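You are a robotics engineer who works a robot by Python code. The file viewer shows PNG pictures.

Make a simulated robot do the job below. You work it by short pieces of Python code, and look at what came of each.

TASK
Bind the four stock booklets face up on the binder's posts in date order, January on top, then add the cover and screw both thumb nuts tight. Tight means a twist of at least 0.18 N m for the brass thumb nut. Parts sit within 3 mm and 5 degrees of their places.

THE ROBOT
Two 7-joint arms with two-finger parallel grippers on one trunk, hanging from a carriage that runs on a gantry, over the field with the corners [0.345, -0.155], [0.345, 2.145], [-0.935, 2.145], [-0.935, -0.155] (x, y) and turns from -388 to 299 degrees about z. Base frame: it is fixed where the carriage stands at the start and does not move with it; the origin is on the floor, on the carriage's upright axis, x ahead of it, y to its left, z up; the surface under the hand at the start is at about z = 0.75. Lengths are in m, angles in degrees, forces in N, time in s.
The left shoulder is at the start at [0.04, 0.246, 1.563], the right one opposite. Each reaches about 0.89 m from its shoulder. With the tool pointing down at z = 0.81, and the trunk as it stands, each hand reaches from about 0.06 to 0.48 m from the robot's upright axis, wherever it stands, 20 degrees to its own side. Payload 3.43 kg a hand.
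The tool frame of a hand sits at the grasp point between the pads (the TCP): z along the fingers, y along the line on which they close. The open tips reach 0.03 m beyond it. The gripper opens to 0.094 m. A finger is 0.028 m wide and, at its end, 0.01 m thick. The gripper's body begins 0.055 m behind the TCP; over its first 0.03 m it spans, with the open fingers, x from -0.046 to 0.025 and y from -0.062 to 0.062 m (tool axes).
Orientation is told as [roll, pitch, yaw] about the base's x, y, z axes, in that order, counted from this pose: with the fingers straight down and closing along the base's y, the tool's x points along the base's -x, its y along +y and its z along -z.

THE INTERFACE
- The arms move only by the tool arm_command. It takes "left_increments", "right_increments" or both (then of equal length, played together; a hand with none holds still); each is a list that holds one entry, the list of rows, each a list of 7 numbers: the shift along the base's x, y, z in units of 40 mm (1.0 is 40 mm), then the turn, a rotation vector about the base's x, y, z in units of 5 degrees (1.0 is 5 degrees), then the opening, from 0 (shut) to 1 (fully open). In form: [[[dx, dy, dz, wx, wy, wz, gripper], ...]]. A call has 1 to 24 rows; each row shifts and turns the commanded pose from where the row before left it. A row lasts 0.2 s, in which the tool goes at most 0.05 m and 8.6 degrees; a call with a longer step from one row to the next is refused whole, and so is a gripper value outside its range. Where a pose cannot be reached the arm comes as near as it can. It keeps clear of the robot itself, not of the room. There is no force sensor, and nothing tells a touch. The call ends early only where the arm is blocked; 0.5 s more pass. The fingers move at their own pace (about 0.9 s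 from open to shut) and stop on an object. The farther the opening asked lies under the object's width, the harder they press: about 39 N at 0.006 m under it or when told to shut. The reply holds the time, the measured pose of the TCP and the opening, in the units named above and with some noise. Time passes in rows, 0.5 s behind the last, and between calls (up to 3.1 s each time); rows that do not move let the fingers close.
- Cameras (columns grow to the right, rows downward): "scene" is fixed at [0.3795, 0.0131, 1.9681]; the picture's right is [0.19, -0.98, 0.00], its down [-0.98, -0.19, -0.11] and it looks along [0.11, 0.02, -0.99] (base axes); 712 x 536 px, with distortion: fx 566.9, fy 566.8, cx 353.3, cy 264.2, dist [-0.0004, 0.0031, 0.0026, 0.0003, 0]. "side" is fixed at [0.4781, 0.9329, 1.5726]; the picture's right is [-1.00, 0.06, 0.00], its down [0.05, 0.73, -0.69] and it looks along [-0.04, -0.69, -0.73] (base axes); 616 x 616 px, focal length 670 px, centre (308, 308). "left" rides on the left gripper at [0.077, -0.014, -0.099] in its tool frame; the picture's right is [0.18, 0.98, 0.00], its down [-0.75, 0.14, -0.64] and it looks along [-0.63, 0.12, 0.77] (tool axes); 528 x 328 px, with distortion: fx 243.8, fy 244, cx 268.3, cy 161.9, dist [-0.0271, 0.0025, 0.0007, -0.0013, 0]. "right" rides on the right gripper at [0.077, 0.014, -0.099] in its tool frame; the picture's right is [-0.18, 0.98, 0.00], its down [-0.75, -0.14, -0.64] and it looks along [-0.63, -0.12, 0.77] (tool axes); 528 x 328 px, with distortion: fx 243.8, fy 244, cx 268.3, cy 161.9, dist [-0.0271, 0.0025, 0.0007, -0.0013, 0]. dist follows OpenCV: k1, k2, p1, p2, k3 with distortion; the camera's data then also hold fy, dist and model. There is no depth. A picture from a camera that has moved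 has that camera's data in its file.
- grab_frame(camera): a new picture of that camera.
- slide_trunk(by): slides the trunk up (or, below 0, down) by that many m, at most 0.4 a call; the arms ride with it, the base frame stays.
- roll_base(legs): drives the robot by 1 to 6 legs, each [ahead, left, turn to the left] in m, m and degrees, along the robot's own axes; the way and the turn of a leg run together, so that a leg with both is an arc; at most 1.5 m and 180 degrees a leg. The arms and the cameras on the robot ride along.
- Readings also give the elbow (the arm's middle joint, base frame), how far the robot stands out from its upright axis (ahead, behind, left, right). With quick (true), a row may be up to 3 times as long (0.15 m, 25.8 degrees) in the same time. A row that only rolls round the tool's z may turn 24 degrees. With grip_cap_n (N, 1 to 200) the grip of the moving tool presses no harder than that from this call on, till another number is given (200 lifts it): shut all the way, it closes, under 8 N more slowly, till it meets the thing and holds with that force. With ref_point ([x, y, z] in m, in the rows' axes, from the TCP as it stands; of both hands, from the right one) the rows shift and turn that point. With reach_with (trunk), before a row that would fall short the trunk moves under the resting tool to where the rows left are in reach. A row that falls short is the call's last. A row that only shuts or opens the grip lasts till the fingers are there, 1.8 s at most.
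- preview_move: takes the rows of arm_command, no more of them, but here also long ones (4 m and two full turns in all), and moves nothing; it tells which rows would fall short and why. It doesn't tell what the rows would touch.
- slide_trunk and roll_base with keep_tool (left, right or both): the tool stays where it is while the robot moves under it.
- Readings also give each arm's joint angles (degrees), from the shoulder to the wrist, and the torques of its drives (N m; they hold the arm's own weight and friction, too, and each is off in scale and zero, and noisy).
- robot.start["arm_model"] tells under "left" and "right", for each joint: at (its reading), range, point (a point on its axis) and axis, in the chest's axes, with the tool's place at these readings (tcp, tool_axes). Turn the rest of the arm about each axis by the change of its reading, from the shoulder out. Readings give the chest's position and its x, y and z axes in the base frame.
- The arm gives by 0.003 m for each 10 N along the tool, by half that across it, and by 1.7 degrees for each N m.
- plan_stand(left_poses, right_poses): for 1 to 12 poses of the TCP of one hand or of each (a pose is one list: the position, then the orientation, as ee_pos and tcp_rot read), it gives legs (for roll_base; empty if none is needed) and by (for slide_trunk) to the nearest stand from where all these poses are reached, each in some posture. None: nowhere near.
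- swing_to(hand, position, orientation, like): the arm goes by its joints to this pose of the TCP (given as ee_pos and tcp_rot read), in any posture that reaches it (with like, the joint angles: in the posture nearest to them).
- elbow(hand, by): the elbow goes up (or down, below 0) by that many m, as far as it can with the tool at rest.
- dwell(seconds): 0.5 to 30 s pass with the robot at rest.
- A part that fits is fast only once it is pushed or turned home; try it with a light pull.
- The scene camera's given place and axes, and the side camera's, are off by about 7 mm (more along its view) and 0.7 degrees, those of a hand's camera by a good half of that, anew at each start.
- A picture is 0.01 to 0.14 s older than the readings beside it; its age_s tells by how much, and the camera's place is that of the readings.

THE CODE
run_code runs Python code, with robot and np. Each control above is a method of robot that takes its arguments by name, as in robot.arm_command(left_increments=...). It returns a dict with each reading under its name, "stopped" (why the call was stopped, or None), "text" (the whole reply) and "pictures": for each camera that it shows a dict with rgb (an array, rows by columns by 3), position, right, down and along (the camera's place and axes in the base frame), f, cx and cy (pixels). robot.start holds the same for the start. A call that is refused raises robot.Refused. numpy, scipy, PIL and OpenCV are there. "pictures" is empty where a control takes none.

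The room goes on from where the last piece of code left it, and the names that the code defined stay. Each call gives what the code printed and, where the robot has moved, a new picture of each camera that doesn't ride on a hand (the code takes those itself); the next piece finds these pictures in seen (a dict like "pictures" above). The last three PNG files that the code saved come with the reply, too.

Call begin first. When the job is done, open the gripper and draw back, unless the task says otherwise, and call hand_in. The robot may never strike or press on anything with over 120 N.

Request:
begin()

```text
The code runs in /workdir/runs/start0.
time_s: 0.0
left_ee_pos: [0.3857, 0.381, 1.0619]
left_tcp_rot: [0.0, -0.1, 0.0]
left_opening: 0.094
left_joint angles: [-3.5, -1.0, 20.5, 103.3, 2.0, -99.7, -22.5]
left_joint torques: [9.35, 3.26, -0.4, 9.62, 0.1, -0.03, 0.06]
left_elbow: [0.048, 0.2509, 1.2275]
right_ee_pos: [0.4606, -0.0449, 0.9845]
right_tcp_rot: [0.0, 0.0, 0.0]
right_opening: 0.0942
right_joint angles: [13.1, -4.8, -24.3, 70.5, -10.8, -84.3, 35.4]
right_joint torques: [17.93, -8.62, 0.6, 7.39, 0.22, 0.02, 0.04]
right_elbow: [0.1459, -0.2048, 1.2445]
trunk travel left (down, up): [-0.716, 0.065]
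robot x, y, heading: [0.0013, -0.0027, 0.0]
stands out: [0.515, 0.094, 0.442, 0.308]
chest position: [-0.0007, -0.001, 1.5625]
chest axes: [[1.0, 0.0, 0.0], [0.0, 1.0, 0.0], [0.0, 0.0, 1.0]]
at 0 s; pictures: scene, side
```

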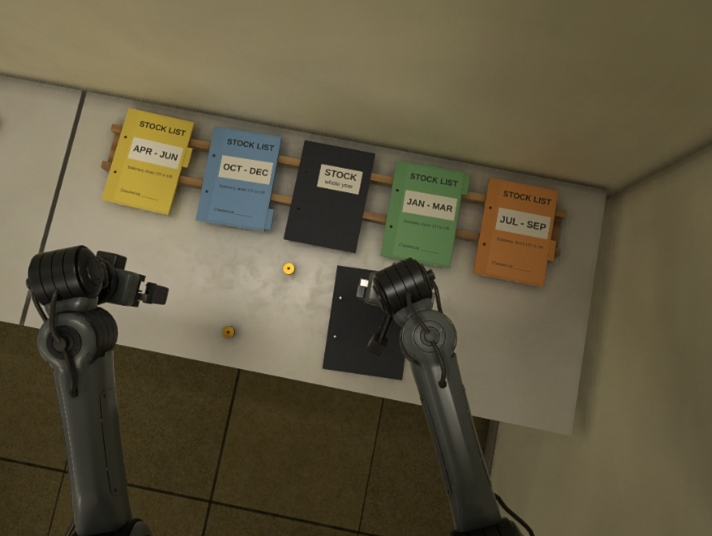

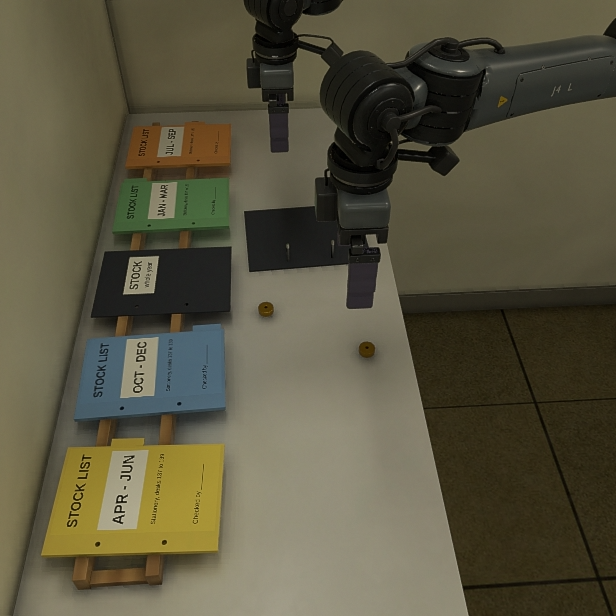

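```python
import numpy as np, cv2, json
from PIL import Image
print({k:(v if k not in('pictures','text') else '...') for k,v in robot.start.items()})
for c,p in robot.start['pictures'].items():
    print(c,{k:v for k,v in p.items() if k!='rgb'})
def save(rgb,name,s=1,box=None):
    im=Image.fromarray(np.asarray(rgb).astype(np.uint8))
    if box: im=im.crop(box)
    if s!=1: im=im.resize((int(im.width*s),int(im.height*s)),Image.BICUBIC)
    im.save(name)
r=robot.grab_frame(camera='left'); print(r.keys()); print(r['text'])
L=r['pictures']['left']
r=robot.grab_frame(camera='right'); R=r['pictures']['right']
print({k:v for k,v in R.items() if k!='rgb'})
save(L['rgb'],'l.png',2); save(R['rgb'],'r.png',2)
save(robot.start['pictures']['scene']['rgb'],'s.png',3,(80,80,600,420))
```

```text
{'stopped': None, 'text': '...', 'time_s': 0.0, 'left_ee_pos': [0.3857, 0.381, 1.0619], 'left_tcp_rot': [0.0, -0.1, 0.0], 'left_opening': 0.094, 'left_joint angles': [-3.5, -1.0, 20.5, 103.3, 2.0, -99.7, -22.5], 'left_joint torques': [9.35, 3.26, -0.4, 9.62, 0.1, -0.03, 0.06], 'left_elbow': [0.048, 0.2509, 1.2275], 'right_ee_pos': [0.4606, -0.0449, 0.9845], 'right_tcp_rot': [0.0, 0.0, 0.0], 'right_opening': 0.0942, 'right_joint angles': [13.1, -4.8, -24.3, 70.5, -10.8, -84.3, 35.4], 'right_joint torques': [17.93, -8.62, 0.6, 7.39, 0.22, 0.02, 0.04], 'right_elbow': [0.1459, -0.2048, 1.2445], 'trunk travel left (down, up)': [-0.716, 0.065], 'robot x, y, heading': [0.0013, -0.0027, 0.0], 'stands out': [0.515, 0.094, 0.442, 0.308], 'chest position': [-0.0007, -0.001, 1.5625], 'chest axes': [[1.0, 0.0, 0.0], [0.0, 1.0, 0.0], [0.0, 0.0, 1.0]], 'pictures': '...', 'arm_model': {'left': {'at': [-3.52, -0.96, 20.5, 103.33, 1.98, -99.7, -22.47], 'range': [[-66.0, 170.0], [-23.0, 147.0], [-147.0, 147.0],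 [2.0, 144.0], [-84.0, 84.0], [-115.0, 115.0], [-172.0, 172.0]], 'point': [[0.04, 0.1732, 0.0], [0.04, 0.2462, 0.0], [0.0338, 0.2445, -0.1014], [0.0484, 0.2514, -0.3401], [0.3147, 0.351, -0.3232], [0.3859, 0.3804, -0.3101], [0.3859, 0.3804, -0.3651]], 'axis': [[0.0, -1.0, 0.0], [0.9981, 0.0, -0.0615], [0.0614, 0.0168, 0.998], [0.3505, -0.9365, -0.0058], [-0.1557, -0.0644, 0.9857], [0.3821, -0.9241, 0.0], [0.0, 0.0, 1.0]], 'slides': [False, False, False, False, False, False, False], 'tcp': [0.3859, 0.3804, -0.5001], 'tool_axes': [[-1.0, 0.0001, 0.0], [0.0001, 1.0, 0.0], [0.0, 0.0, -1.0]]}, 'right': {'at': [13.1, -4.8, -24.3, 70.46, -10.78, -84.26, 35.45], 'range': [[-66.0, 170.0], [-23.0, 147.0], [-147.0, 147.0], [2.0, 144.0], [-84.0, 84.0], [-115.0, 115.0], [-172.0, 172.0]], 'point': [[0.04, -0.1732, 0.0], [0.04, -0.2462, 0.0], [0.063, -0.2377, -0.0986], [0.1441, -0.205, -0.3213], [0.3976, -0.0895, -0.3802], [0.461, -0.0444, -0.388], [0.461, -0.0445, -0.443]], 'axis': [[0.0, -1.0, 0.0], [-0.974, 0.0, -0.2267], [0.2259, 0.0837, -0.9705], [0.418, -0.9082, 0.019], [-0.0813, -0.0582, -0.995], [0.5799, -0.8147, 0.0003], [0.0001, -0.0003, -1.0]], 'slides': [False, False, False, False, False, False, False], 'tcp': [0.461, -0.0445, -0.578], 'tool_axes': [[-1.0, 0.0001, -0.0001], [0.0001, 1.0, -0.0003], [0.0001, -0.0003, -1.0]]}}}
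scene {'position': array([0.3795, 0.0131, 1.9681]), 'right': array([ 0.1886, -0.982 ,  0.    ]), 'down': array([-0.976 , -0.1875, -0.1108]), 'along': array([ 0.1088,  0.0209, -0.9938]), 'f': 566.9, 'cx': 353.3, 'cy': 264.2, 'fy': 566.8, 'dist': array([-0.0004,  0.0031,  0.0026,  0.0003,  0.    ]), 'model': 'radial', 'age_s': 0.047}
right {'position': array([ 0.3831, -0.0294,  1.0832]), 'right': array([1.830e-01, 9.831e-01, 4.000e-04]), 'down': array([ 0.7538, -0.1405,  0.6419]), 'along': array([ 0.6311, -0.1172, -0.7668]), 'f': 243.8, 'cx': 268.3, 'cy': 161.9, 'fy': 244.0, 'dist': array([-0.0271,  0.0025,  0.0007, -0.0013,  0.    ]), 'model': 'radial', 'age_s': 0.053}
left {'position': array([0.3079, 0.3664, 1.1614]), 'right': array([-1.841e-01,  9.829e-01, -5.000e-04]), 'down': array([0.7536, 0.1415, 0.642 ]), 'along': array([ 0.6311,  0.1179, -0.7667]), 'f': 243.8, 'cx': 268.3, 'cy': 161.9, 'fy': 244.0, 'dist': array([-0.0271,  0.0025,  0.0007, -0.0013,  0.    ]), 'model': 'radial', 'age_s': 0.048}
side {'position': array([0.4781, 0.9329, 1.5726]), 'right': array([-0.998 ,  0.0633,  0.    ]), 'down': array([ 0.046 ,  0.7253, -0.6869]), 'along': array([-0.0435, -0.6855, -0.7267]), 'f': 669.5, 'cx': 308.0, 'cy': 308.0, 'age_s': 0.072}
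dict_keys(['stopped', 'text', 'taken', 'pictures'])
taken
{'position': array([ 0.3831, -0.0294,  1.0832]), 'right': array([1.830e-01, 9.831e-01, 4.000e-04]), 'down': array([ 0.7538, -0.1405,  0.6419]), 'along': array([ 0.6311, -0.1172, -0.7668]), 'f': 243.8, 'cx': 268.3, 'cy': 161.9, 'fy': 244.0, 'dist': array([-0.0271,  0.0025,  0.0007, -0.0013,  0.    ]), 'model': 'radial', 'age_s': 0.053}
at 0 s; pictures: l.png, r.png, s.png
```

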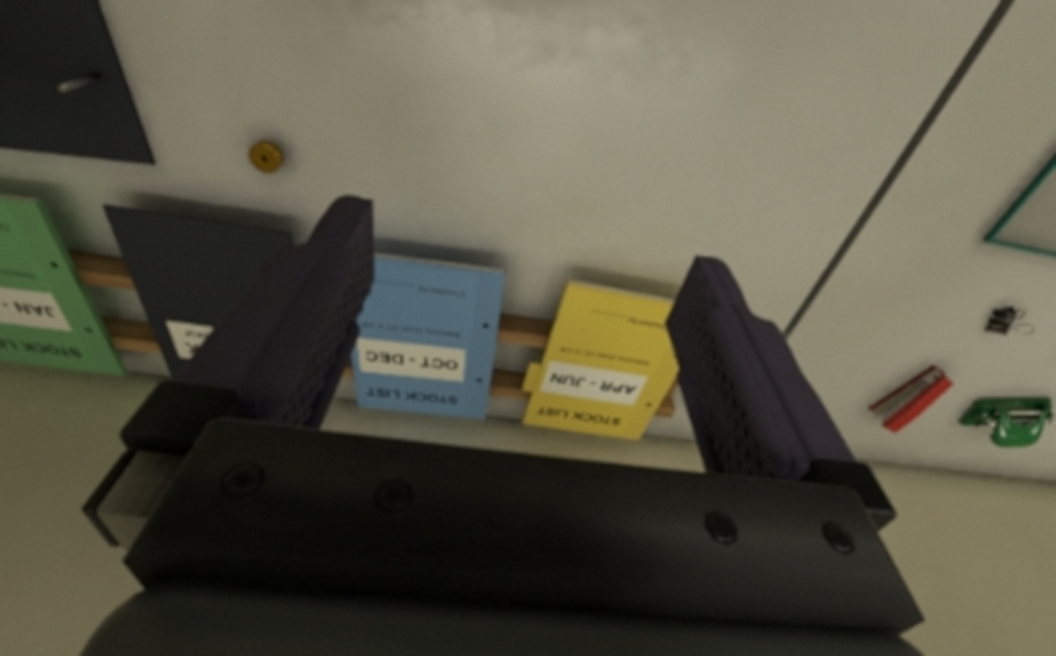

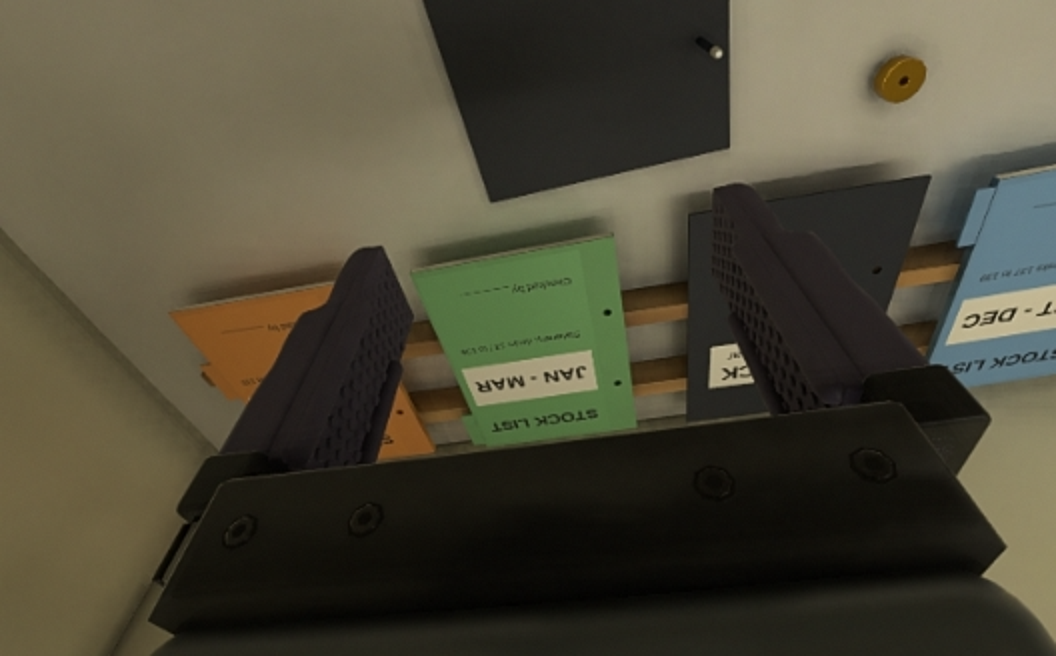

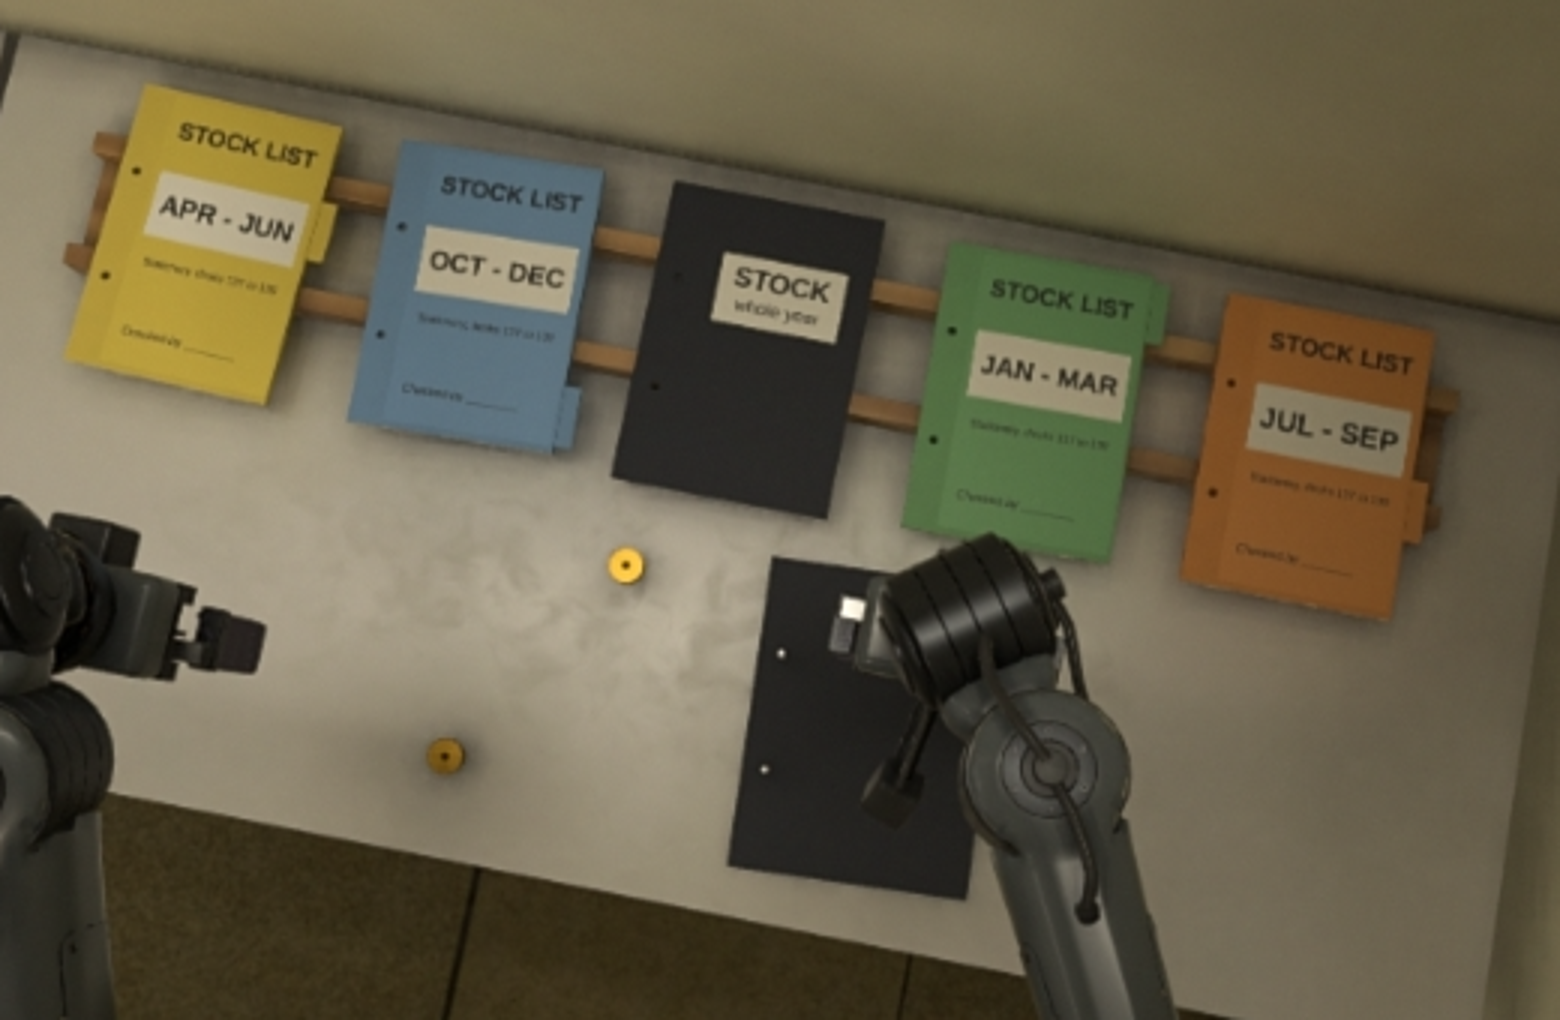

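```python
def K_(p):
    return np.array([[p['f'],0,p['cx']],[0,p.get('fy',p['f']),p['cy']],[0,0,1.]]), np.array(p.get('dist',np.zeros(5)),float)
def Rcam(p):
    M=np.stack([p['right'],p['down'],p['along']],1).astype(float)
    U,_,Vt=np.linalg.svd(M); return U@Vt
def ray(p,uv):
    K,D=K_(p)
    n=cv2.undistortPoints(np.array([[uv]],float),K,D)[0,0]
    d=Rcam(p)@np.array([n[0],n[1],1.]); return np.array(p['position'],float), d/np.linalg.norm(d)
def onz(p,uv,z):
    o,d=ray(p,uv); return o+d*(z-o[2])/d[2]
def proj(p,X):
    K,D=K_(p); X=np.atleast_2d(X).astype(float)
    Xc=(X-np.array(p['position']))@Rcam(p)
    uv,_=cv2.projectPoints(Xc.reshape(-1,1,3),np.zeros(3),np.zeros(3),K,D); return uv.reshape(-1,2)
def tri(obs):
    A=np.zeros((3,3));b=np.zeros(3)
    for p,uv in obs:
        o,d=ray(p,uv);M=np.eye(3)-np.outer(d,d);A+=M;b+=M@o
    X=np.linalg.solve(A,b)
    return X,[np.round(proj(p,X)[0]-uv,1) for p,uv in obs]
np.set_printoptions(precision=4,suppress=True,linewidth=160)
S=robot.start['pictures']['scene'];D=robot.start['pictures']['side']
def s3(u,v): return (80+(u+.5)/3-.5,80+(v+.5)/3-.5)
pts={'nutA':(s3(626,565),(265.5,307)),'nutB':(s3(445,756),(366.5,347.5)),
'post1':(s3(781,653),(287,244.5)),'post2':(s3(765,769),(332.5,241)),
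'binder far-left':(s3(773,557),(249,271)),
'yel nearleft':(s3(66,358),(218,551)),'yel farleft':(s3(146,85),(41,555)),'yel nearright':(s3(268,404),(224,445)),
'yel hole far':(s3(136,171),(97.5,544)),'yel hole near':(s3(105,275),(164,542.5)),
'blue hole far':(s3(402,226),(122,408)),'blue hole near':(s3(381,334),(179,404)),
'cover nl':(s3(612,477),(231,310)),'cover nr':(s3(828,518),(231,247)),
'green hole far':(s3(952,330),(152,226)),'green hole near':(s3(933,440),(194,223)),
}
for k,(a,b) in pts.items(): print(k,*tri([(S,a),(D,b)]))
for uv in [(110,792),(1020,975)]: print(onz(S,s3(*uv),0.75))
for uv in [(729,864),(967,898),(773,557)]: print(onz(S,s3(*uv),0.753))
save(D['rgb'],'d.png',3,(20,330,400,616))
save(D['rgb'],'d2.png',4,(80,110,420,370))
```

```text
nutA [0.4883 0.1717 0.7713] [array([ 1.3, -5.3]), array([7.1, 0.3])]
nutB [0.3329 0.2679 0.7711] [array([ 1.8, -5.3]), array([ 7.4, -0.1])]
post1 [0.4468 0.0509 0.7999] [array([ 1.5, -5.7]), array([6.9, 0.2])]
post2 [0.367  0.0461 0.7999] [array([ 1.6, -5.6]), array([6.7, 0. ])]
binder far-left [0.5153 0.0713 0.7593] [array([ 1.3, -5.6]), array([7. , 0.4])]
yel nearleft [0.5546 0.5884 0.7902] [array([ 1. , -4.4]), array([8. , 0.2])]
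yel farleft [0.762  0.581  0.7922] [array([ 0.1, -5.3]), array([10. ,  0.2])]
yel nearright [0.5501 0.4412 0.7884] [array([ 1. , -4.8]), array([7.7, 0.3])]
yel hole far [0.6976 0.572  0.793 ] [array([ 0.4, -5. ]), array([9.2, 0.2])]
yel hole near [0.6187 0.575  0.7928] [array([ 0.7, -4.7]), array([8.6, 0.2])]
blue hole far [0.6932 0.3758 0.7935] [array([ 0.6, -4.9]), array([7.7, 0.6])]
blue hole near [0.6141 0.3731 0.7925] [array([ 0.9, -5. ]), array([7.7, 0.4])]
cover nl [0.5445 0.1919 0.789 ] [array([ 1.1, -4.8]), array([6.5, 0.4])]
cover nr [0.5459 0.0375 0.7872] [array([ 1.2, -5.3]), array([6.5, 0.5])]
green hole far [ 0.6914 -0.023   0.7921] [array([ 0.7, -4.3]), array([5.1, 0.7])]
green hole near [ 0.6132 -0.0242  0.794 ] [array([ 1. , -5.4]), array([6.4, 0.7])]
[0.2512 0.502  0.75  ]
[ 0.2477 -0.1542  0.75  ]
[0.2845 0.0607 0.753 ]
[ 0.293 -0.108  0.753]
[0.5036 0.072  0.753 ]
at 0 s; pictures: d.png, d2.png
```

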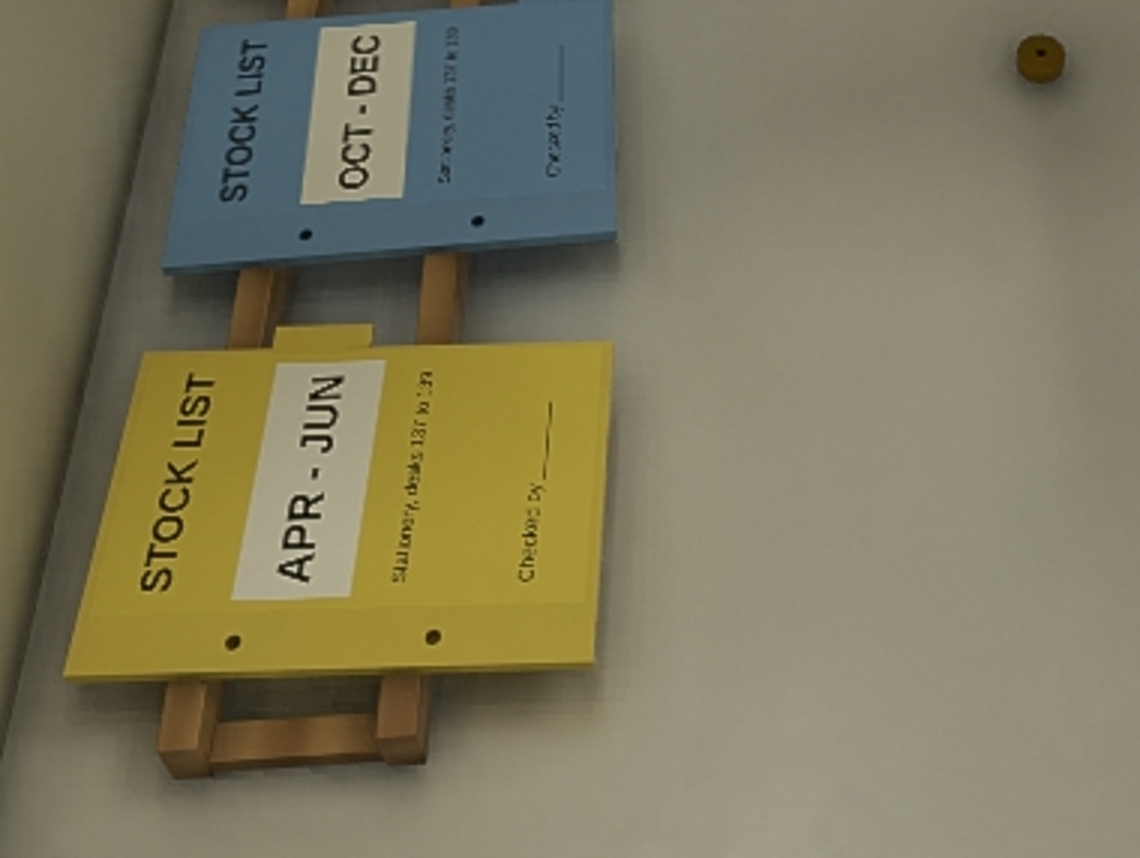

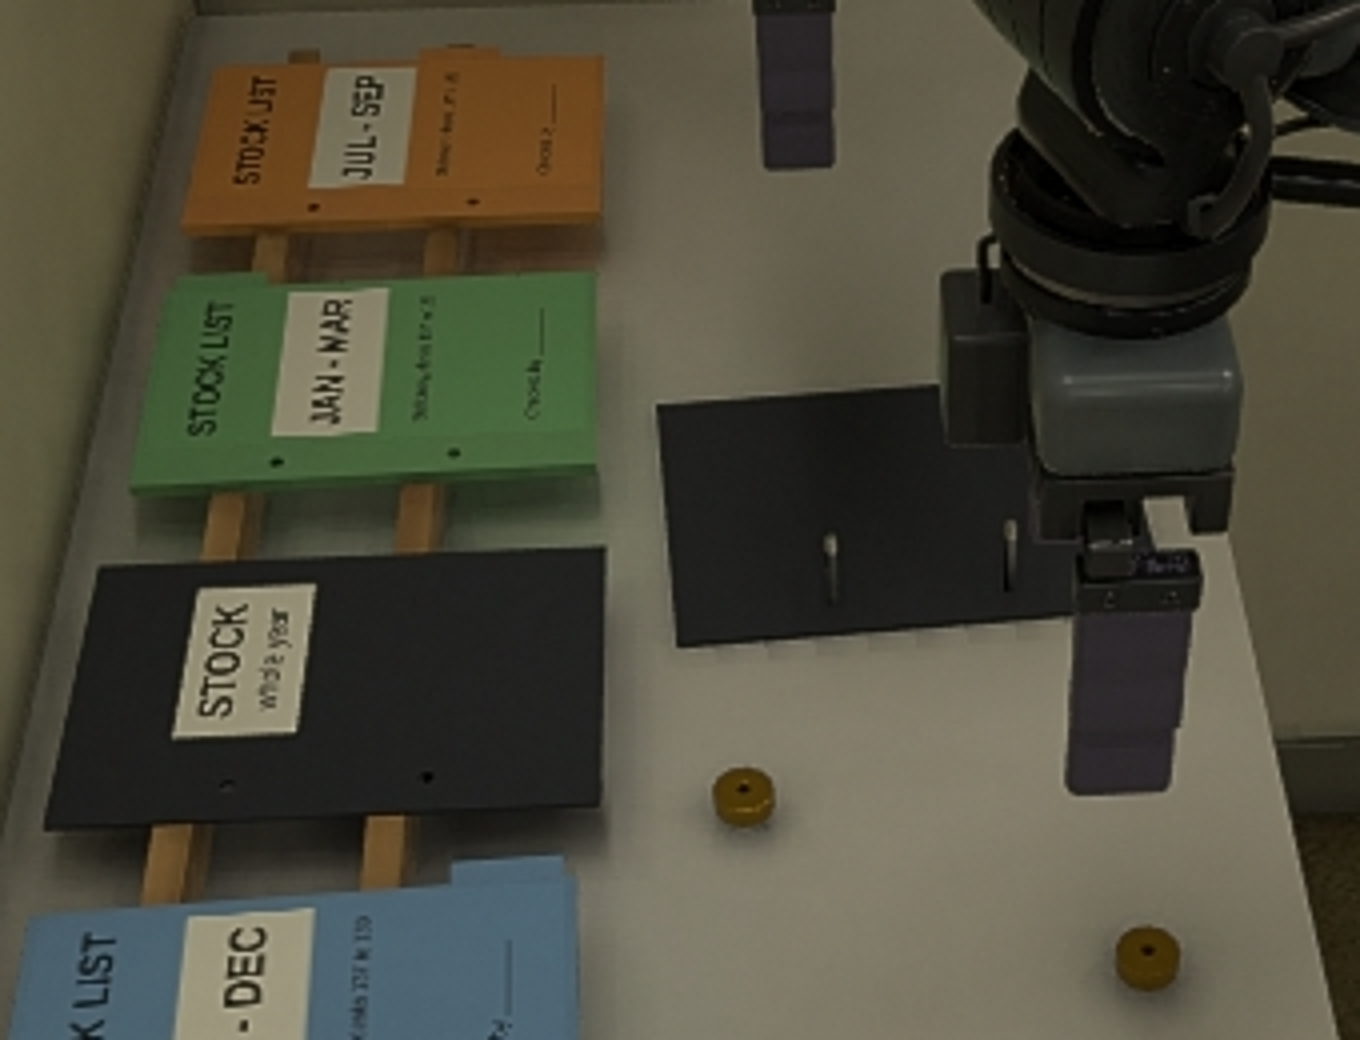

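```python
import pickle
from scipy.spatial.transform import Rotation as Rot
R0=np.diag([-1.,1,-1])
def rpy2R(rpy): return Rot.from_euler('xyz',rpy,degrees=True).as_matrix()@R0
def R2rpy(R): return Rot.from_matrix(R@R0.T).as_euler('xyz',degrees=True)
def rx(a): return Rot.from_euler('x',a,degrees=True).as_matrix()
def ry(a): return Rot.from_euler('y',a,degrees=True).as_matrix()
def rz(a): return Rot.from_euler('z',a,degrees=True).as_matrix()
st=dict(robot.start)
grip={'left':1.0,'right':1.0}
def upd(r):
    for k,v in r.items():
        if k not in('pictures',): st[k]=v
    if r.get('stopped'): print('STOPPED:',r['stopped'])
    return r
def pose(h): return np.array(st[h+'_ee_pos'],float), rpy2R(st[h+'_tcp_rot'])
def rows_to(h,p,R=None,g=None,v=0.03,w=6.0,frm=None,nmin=1):
    p0,Ra=frm if frm is not None else pose(h)
    if R is None: R=Ra
    if g is None: g=grip[h]
    d=np.array(p,float)-p0; rv=np.degrees(Rot.from_matrix(R@Ra.T).as_rotvec())
    n=max(nmin,int(np.ceil(np.linalg.norm(d)/v)),int(np.ceil(np.linalg.norm(rv)/w)))
    return [list(d/n/0.04)+list(rv/n/5)+[float(g)] for _ in range(n)]
def send(h,rows,**kw):
    r=None
    for i in range(0,len(rows),24):
        r=upd(robot.arm_command(**{h+'_increments':[[[float(x) for x in q] for q in rows[i:i+24]]]},**kw))
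        grip[h]=rows[min(i+23,len(rows)-1)][6]
        if r.get('stopped'): break
    return r
def show(h):
    print(h,st[h+'_ee_pos'],st[h+'_tcp_rot'],'open',st[h+'_opening'],'q',st[h+'_joint angles'],'t',st['time_s'])
def prev(h,p,R):
    p0,Ra=pose(h); d=np.array(p)-p0; rv=np.degrees(Rot.from_matrix(R@Ra.T).as_rotvec())
    r=robot.preview_move(**{h+'_increments':[[[float(x) for x in list(d/0.04)+list(rv/5)+[grip[h]]]]]}); return r['text']
def Rh(pitch,side,yaw=0):
    # hand pointing along +x, pitched down; side=+1: camera on +y side
    z=np.array([1.,0,0]); x=np.array([0,float(side),0]); y=np.cross(z,x)
    return rz(yaw)@ry(pitch)@np.stack([x,y,z],1)
for side in(1,-1):
    print(side,R2rpy(Rh(0,side)),R2rpy(Rh(20,side)))
    P=lambda p,R:[float(x) for x in list(p)+list(R2rpy(R))]
    try:
        r=robot.plan_stand(right_poses=[P([0.29,-0.02,0.775],Rh(0,side)),P([0.29,-0.02,0.85],Rh(0,side)),P([0.55,-0.29,0.785],Rh(20,side)),P([0.55,0.12,0.785],Rh(20,side))],left_poses=[P([0.4,0.1,0.86],rpy2R([-20,0,90])) ])
        print(r['text'])
    except Exception as e: print(e)
print(prev('right',[0.5,-0.05,0.93],rpy2R([0,0,0])))
print(prev('right',[0.6,-0.05,0.93],rpy2R([0,0,0])))
```

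```text
1 [ 90.   0. -90.] [ 70.   0. -90.]
legs: [[0.075, 0.0, 0.0]]
by: -0.4
-1 [-90.   0.  90.] [-70.   0.  90.]
legs: [[0.075, 0.0, 0.0]]
by: -0.4
every row is in reach
right hand would fall short: row 1 (row 1: the arm is stretched; short by 0.041 m and 0.0 degrees; the last pose is in reach with the trunk moved by -0.2 m; with reach_with the robot looks for a place from which the rows are in reach)
at 0 s; pictures: scene, side
```

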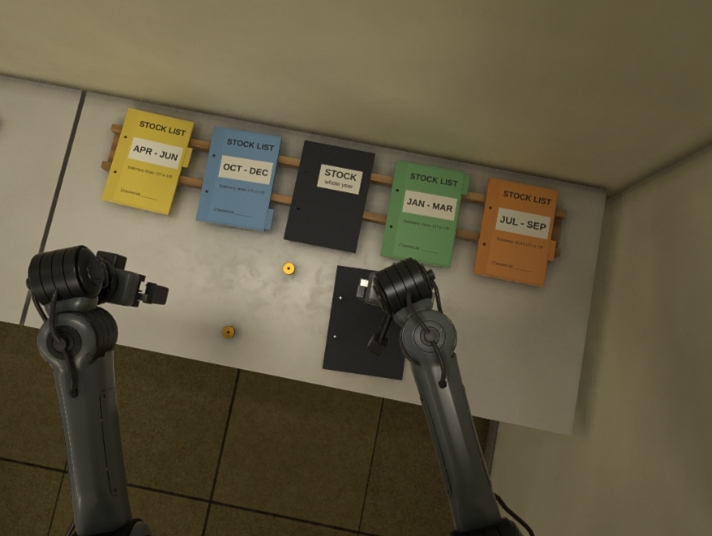

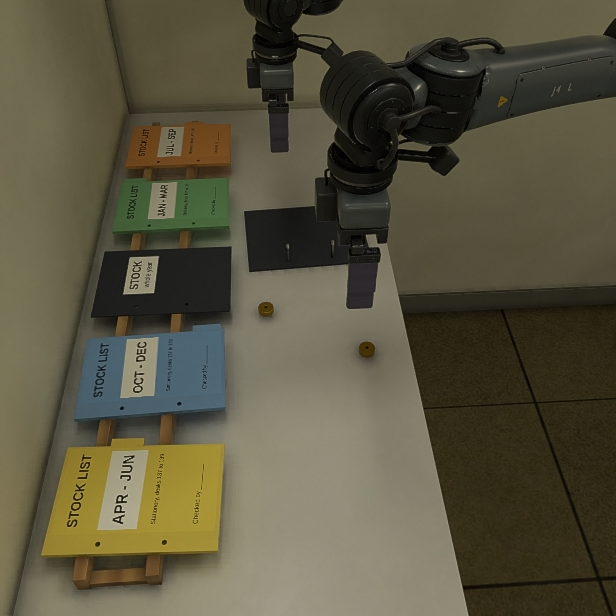

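```python
def go(h,p,R=None,g=None,v=0.03,w=6.0,**kw):
    r=send(h,rows_to(h,p,R,g,v,w),**kw)
    p1,R1=pose(h)
    e=np.linalg.norm(p1-np.array(p)); a=0 if R is None else np.degrees(Rot.from_matrix(R@R1.T).magnitude())
    if e>0.003 or a>1: print('  off by',round(e,4),round(a,1),r['text'][:400])
    return r
shots=[]
def shot(cam,tag=''):
    p=dict(robot.grab_frame(camera=cam)['pictures'][cam]); p['cam']=cam;p['tag']=tag
    if cam in('left','right'): p['tcp']=pose(cam)
    p['id']=len(shots); shots.append(p); return p
def sheet(ps,name,cols=2,s=1):
    ims=[np.asarray(p['rgb'] if isinstance(p,dict) else p).astype(np.uint8) for p in ps]
    h=max(i.shape[0] for i in ims);w=max(i.shape[1] for i in ims)
    n=-(-len(ims)//cols); out=np.zeros((n*h,cols*w,3),np.uint8)
    for k,i in enumerate(ims): out[k//cols*h:k//cols*h+i.shape[0],k%cols*w:k%cols*w+i.shape[1]]=i
    save(out,name,s)
ps=[shot('right')]
for p,o in [([0.42,0.02,0.90],[0,0,0]),([0.34,0.02,0.90],[0,10,0]),([0.33,0.10,0.92],[0,15,30]),([0.40,0.10,0.90],[0,10,60]),([0.44,-0.02,0.90],[0,0,80]),([0.45,-0.1,0.92],[0,0,30]),([0.46,-0.05,0.92],[0,0,-30])]:
    go('right',p,rpy2R(o)); upd(robot.dwell(seconds=0.5)); show('right'); ps.append(shot('right'))
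sheet(ps,'r.png',2,1.4)
```

```text
right [0.4211, 0.0208, 0.9006] [0.0, 0.0, 0.0] open 0.0942 q [17.3, -8.9, -35.9, 49.1, -8.4, -68.1, 44.5] t 2.1
right [0.3393, 0.0213, 0.9008] [0.0, 10.1, 0.0] open 0.0942 q [7.7, -8.7, -32.0, 59.1, -11.5, -78.4, 44.2] t 3.7
  off by 0.0356 12.7 time_s: 5.9
left_ee_pos: [0.3855, 0.3808, 1.0618]
left_tcp_rot: [0.0, -0.1, 0.0]
left_opening: 0.094
left_joint angles: [-3.5, -1.0, 20.5, 103.3, 2.0, -99.6, -22.5]
left_joint torques: [9.87, 3.07, -0.3, 9.72, 0.05, -0.01, 0.03]
left_elbow: [0.048, 0.2509, 1.2275]
right_ee_pos: [0.3339, 0.0654, 0.9128]
right_tcp_rot: [-0.3, 12.7, 17.4]
right_opening: 0.0942
right_joint angles: [29.0, -12.9, -52.3,
right [0.3338, 0.0656, 0.9128] [-0.2, 12.7, 17.4] open 0.0942 q [29.0, -12.8, -52.3, 34.3, -55.0, -62.8, 82.6] t 6.4
  off by 0.0739 42.1 time_s: 6.9
left_ee_pos: [0.3858, 0.3811, 1.062]
left_tcp_rot: [0.0, -0.1, 0.0]
left_opening: 0.094
left_joint angles: [-3.5, -1.0, 20.5, 103.3, 2.0, -99.6, -22.5]
left_joint torques: [9.33, 2.94, -0.35, 9.56, 0.05, -0.06, 0.05]
left_elbow: [0.048, 0.2509, 1.2275]
right_ee_pos: [0.3362, 0.0646, 0.9118]
right_tcp_rot: [-0.2, 12.5, 17.9]
right_opening: 0.0942
right_joint angles: [29.3, -13.0, -52.4,
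right [0.3361, 0.0644, 0.9118] [-0.2, 12.5, 17.9] open 0.0942 q [29.3, -13.0, -52.4, 33.8, -54.8, -62.6, 82.0] t 7.4
right [0.439, -0.0193, 0.8984] [-0.2, 0.3, 80.0] open 0.0942 q [40.6, -1.6, -75.0, 36.1, -51.2, -37.2, 27.5] t 10.6
right [0.4503, -0.1012, 0.921] [0.0, 0.1, 29.8] open 0.0942 q [31.9, 11.1, -54.1, 52.9, -55.5, -50.5, 66.0] t 13.4
right [0.4587, -0.0497, 0.92] [0.2, 0.0, -29.7] open 0.0942 q [25.5, 1.1, -37.9, 49.6, -39.9, -64.0, 101.4] t 16.2
at 16 s; pictures: scene, side, r.png
```

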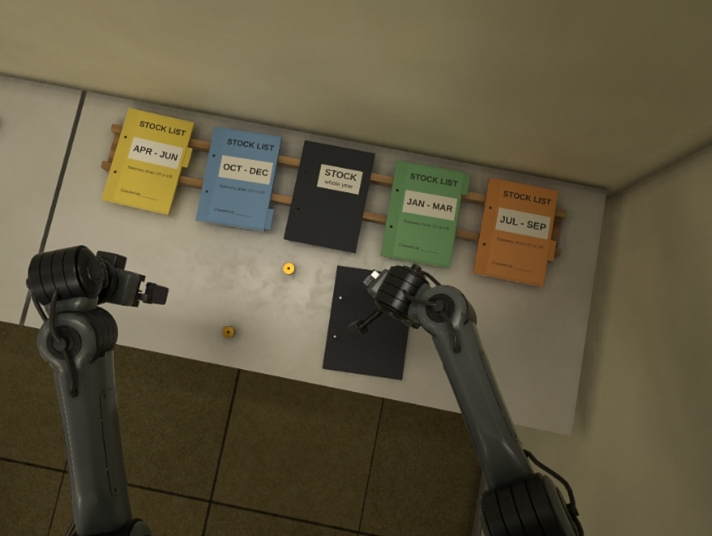

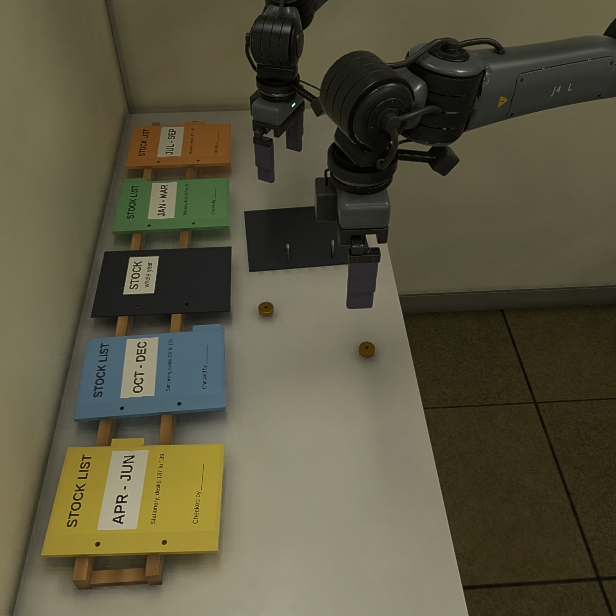

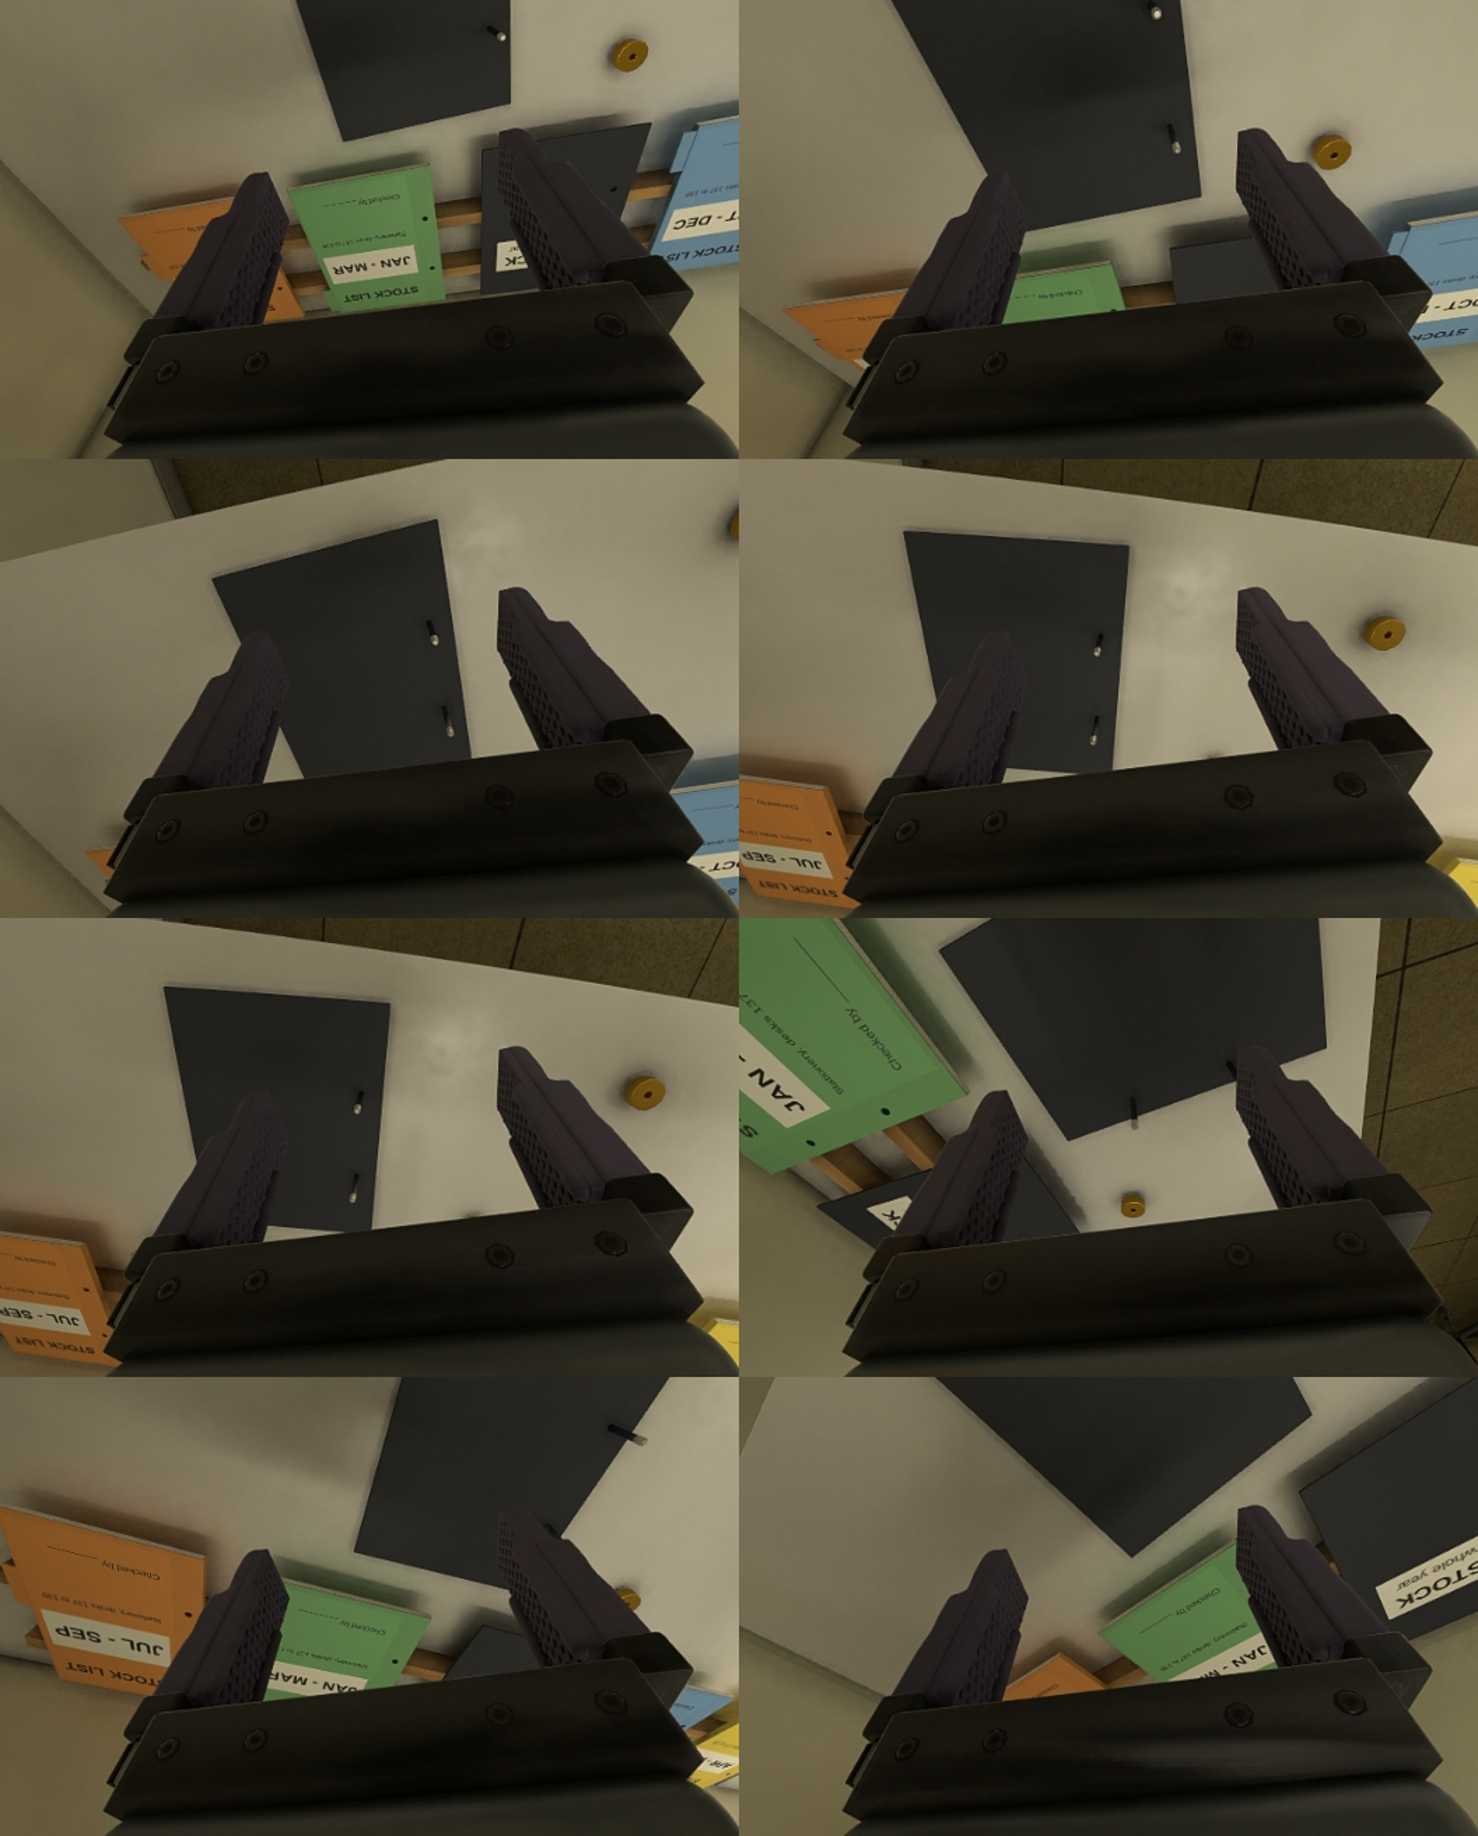

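```python
for uv in [(608,190),(573,433),(85,92),(300,135)]: print(onz(S,uv,0.75))
r=upd(robot.slide_trunk(by=-0.2,keep_tool='both')); print(r['text'])
```

```text
[ 0.78   -0.4792  0.75  ]
[ 0.2517 -0.4787  0.75  ]
[0.782 0.703 0.75 ]
[0.7744 0.2095 0.75  ]
time_s: 17.0
left_ee_pos: [0.3857, 0.3811, 1.062]
left_tcp_rot: [0.0, -0.1, 0.0]
left_opening: 0.094
left_joint angles: [-3.5, -1.0, 20.5, 103.8, 1.8, -100.2, -22.4]
left_joint torques: [9.9, 3.61, -0.5, 9.17, 0.05, 0.01, 0.06]
left_elbow: [0.0496, 0.2502, 1.2217]
left hand out of reach, approached as far as the arm can: row 1
right_ee_pos: [0.4585, -0.0492, 0.9196]
right_tcp_rot: [0.2, 0.1, -30.2]
right_opening: 0.0942
right_joint angles: [25.8, 1.4, -38.6, 50.0, -41.4, -64.0, 103.8]
right_joint torques: [20.41, -7.42, 3.51, 6.25, 0.26, -0.03, 0.04]
right_elbow: [0.2132, -0.237, 1.2679]
trunk travel left (down, up): [-0.712, 0.069]
robot x, y, heading: [0.0013, -0.0027, 0.0]
stands out: [0.507, 0.094, 0.442, 0.317]
chest position: [-0.0005, -0.0001, 1.5594]
chest axes: [[1.0, 0.0, 0.0], [0.0, 1.0, 0.0001], [0.0, -0.0001, 1.0]]
at 17 s; pictures: scene, side
```

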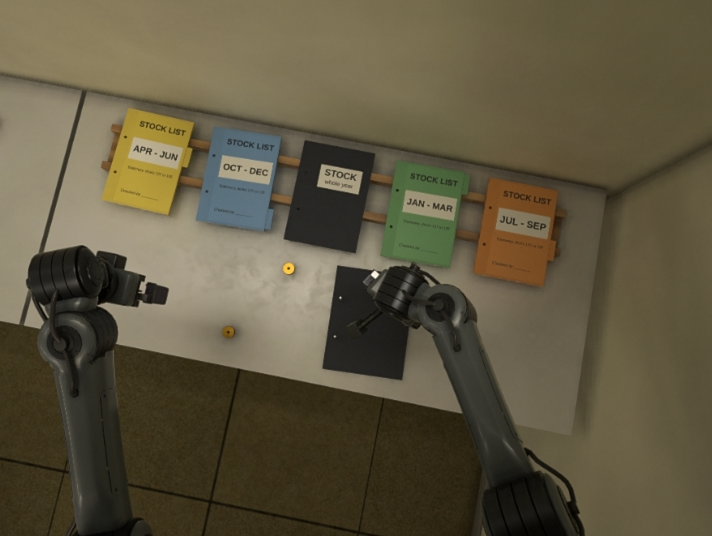

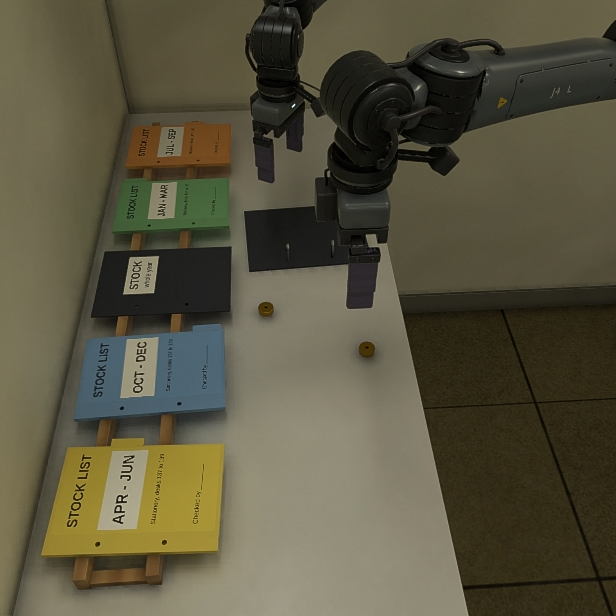

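```python
r=upd(robot.slide_trunk(by=-0.13,keep_tool='right')); show('left');show('right');print(st['chest position'])
ps=[]
def view(h,p,o):
    go(h,p,rpy2R(o)); upd(robot.dwell(seconds=0.5)); show(h); ps.append(shot(h))
for p,o in [([0.55,-0.12,0.92],[0,0,0]),([0.55,-0.02,0.92],[0,5,20]),([0.50,0.05,0.91],[0,0,40]),([0.42,0.05,0.88],[0,0,70]),([0.42,0.07,0.87],[0,0,10]),([0.42,-0.15,0.93],[0,-10,0])]:
    view('right',p,o)
sheet(ps,'r.png',2,1.4)
```

```text
left [0.3876, 0.3808, 0.9339] [0.0, -0.1, 0.0] open 0.094 q [-3.5, -0.9, 20.4, 103.6, 2.1, -100.1, -22.5] t 19.5
right [0.4592, -0.0494, 0.92] [0.2, 0.1, -30.2] open 0.0942 q [17.4, -9.2, -9.5, 73.5, -68.8, -96.1, 110.7] t 19.5
[0.0001, -0.0002, 1.4307]
right [0.5487, -0.1209, 0.9194] [0.0, -0.1, 0.4] open 0.0942 q [34.2, 0.4, -12.8, 53.6, -68.1, -82.0, 78.0] t 21.6
right [0.5502, -0.0183, 0.92] [-0.2, 4.9, 20.0] open 0.0942 q [45.6, -9.2, -24.0, 32.9, -58.1, -77.1, 59.9] t 23.3
right [0.4997, 0.0505, 0.9108] [-0.1, -0.2, 39.6] open 0.0942 q [39.0, -10.6, -35.2, 44.5, -62.1, -73.9, 55.6] t 25.0
right [0.4199, 0.0487, 0.8805] [0.1, 0.2, 70.1] open 0.0942 q [31.5, -5.3, -45.8, 57.5, -72.7, -70.6, 44.5] t 27.1
right [0.4199, 0.0705, 0.8707] [0.0, 0.4, 10.1] open 0.0942 q [22.8, -9.4, -37.3, 60.0, -48.0, -80.9, 75.4] t 30.2
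  off by 0.0035 0.4 time_s: 32.2
left_ee_pos: [0.3873, 0.381, 0.9335]
left_tcp_rot: [0.0, -0.1, 0.0]
left_opening: 0.094
left_joint angles: [-3.4, -0.9, 20.4, 103.9, 2.1, -100.4, -22.5]
left_joint torques: [9.17, 3.41, -0.63, 9.9, 0.07, 0.05, 0.09]
left_elbow: [0.0503, 0.2526, 1.0872]
right_ee_pos: [0.4203, -0.1506, 0.9266]
right_tcp_rot: [-0.1, -10.4, 0.1]
right_opening: 0.0942
right_joint angles: [1.2, 1.0, -4.9, 9
right [0.4206, -0.1506, 0.9266] [-0.2, -10.4, 0.0] open 0.0942 q [1.3, 1.1, -5.0, 99.1, -66.9, -89.9, 72.0] t 32.7
at 33 s; pictures: scene, side, r.png
```

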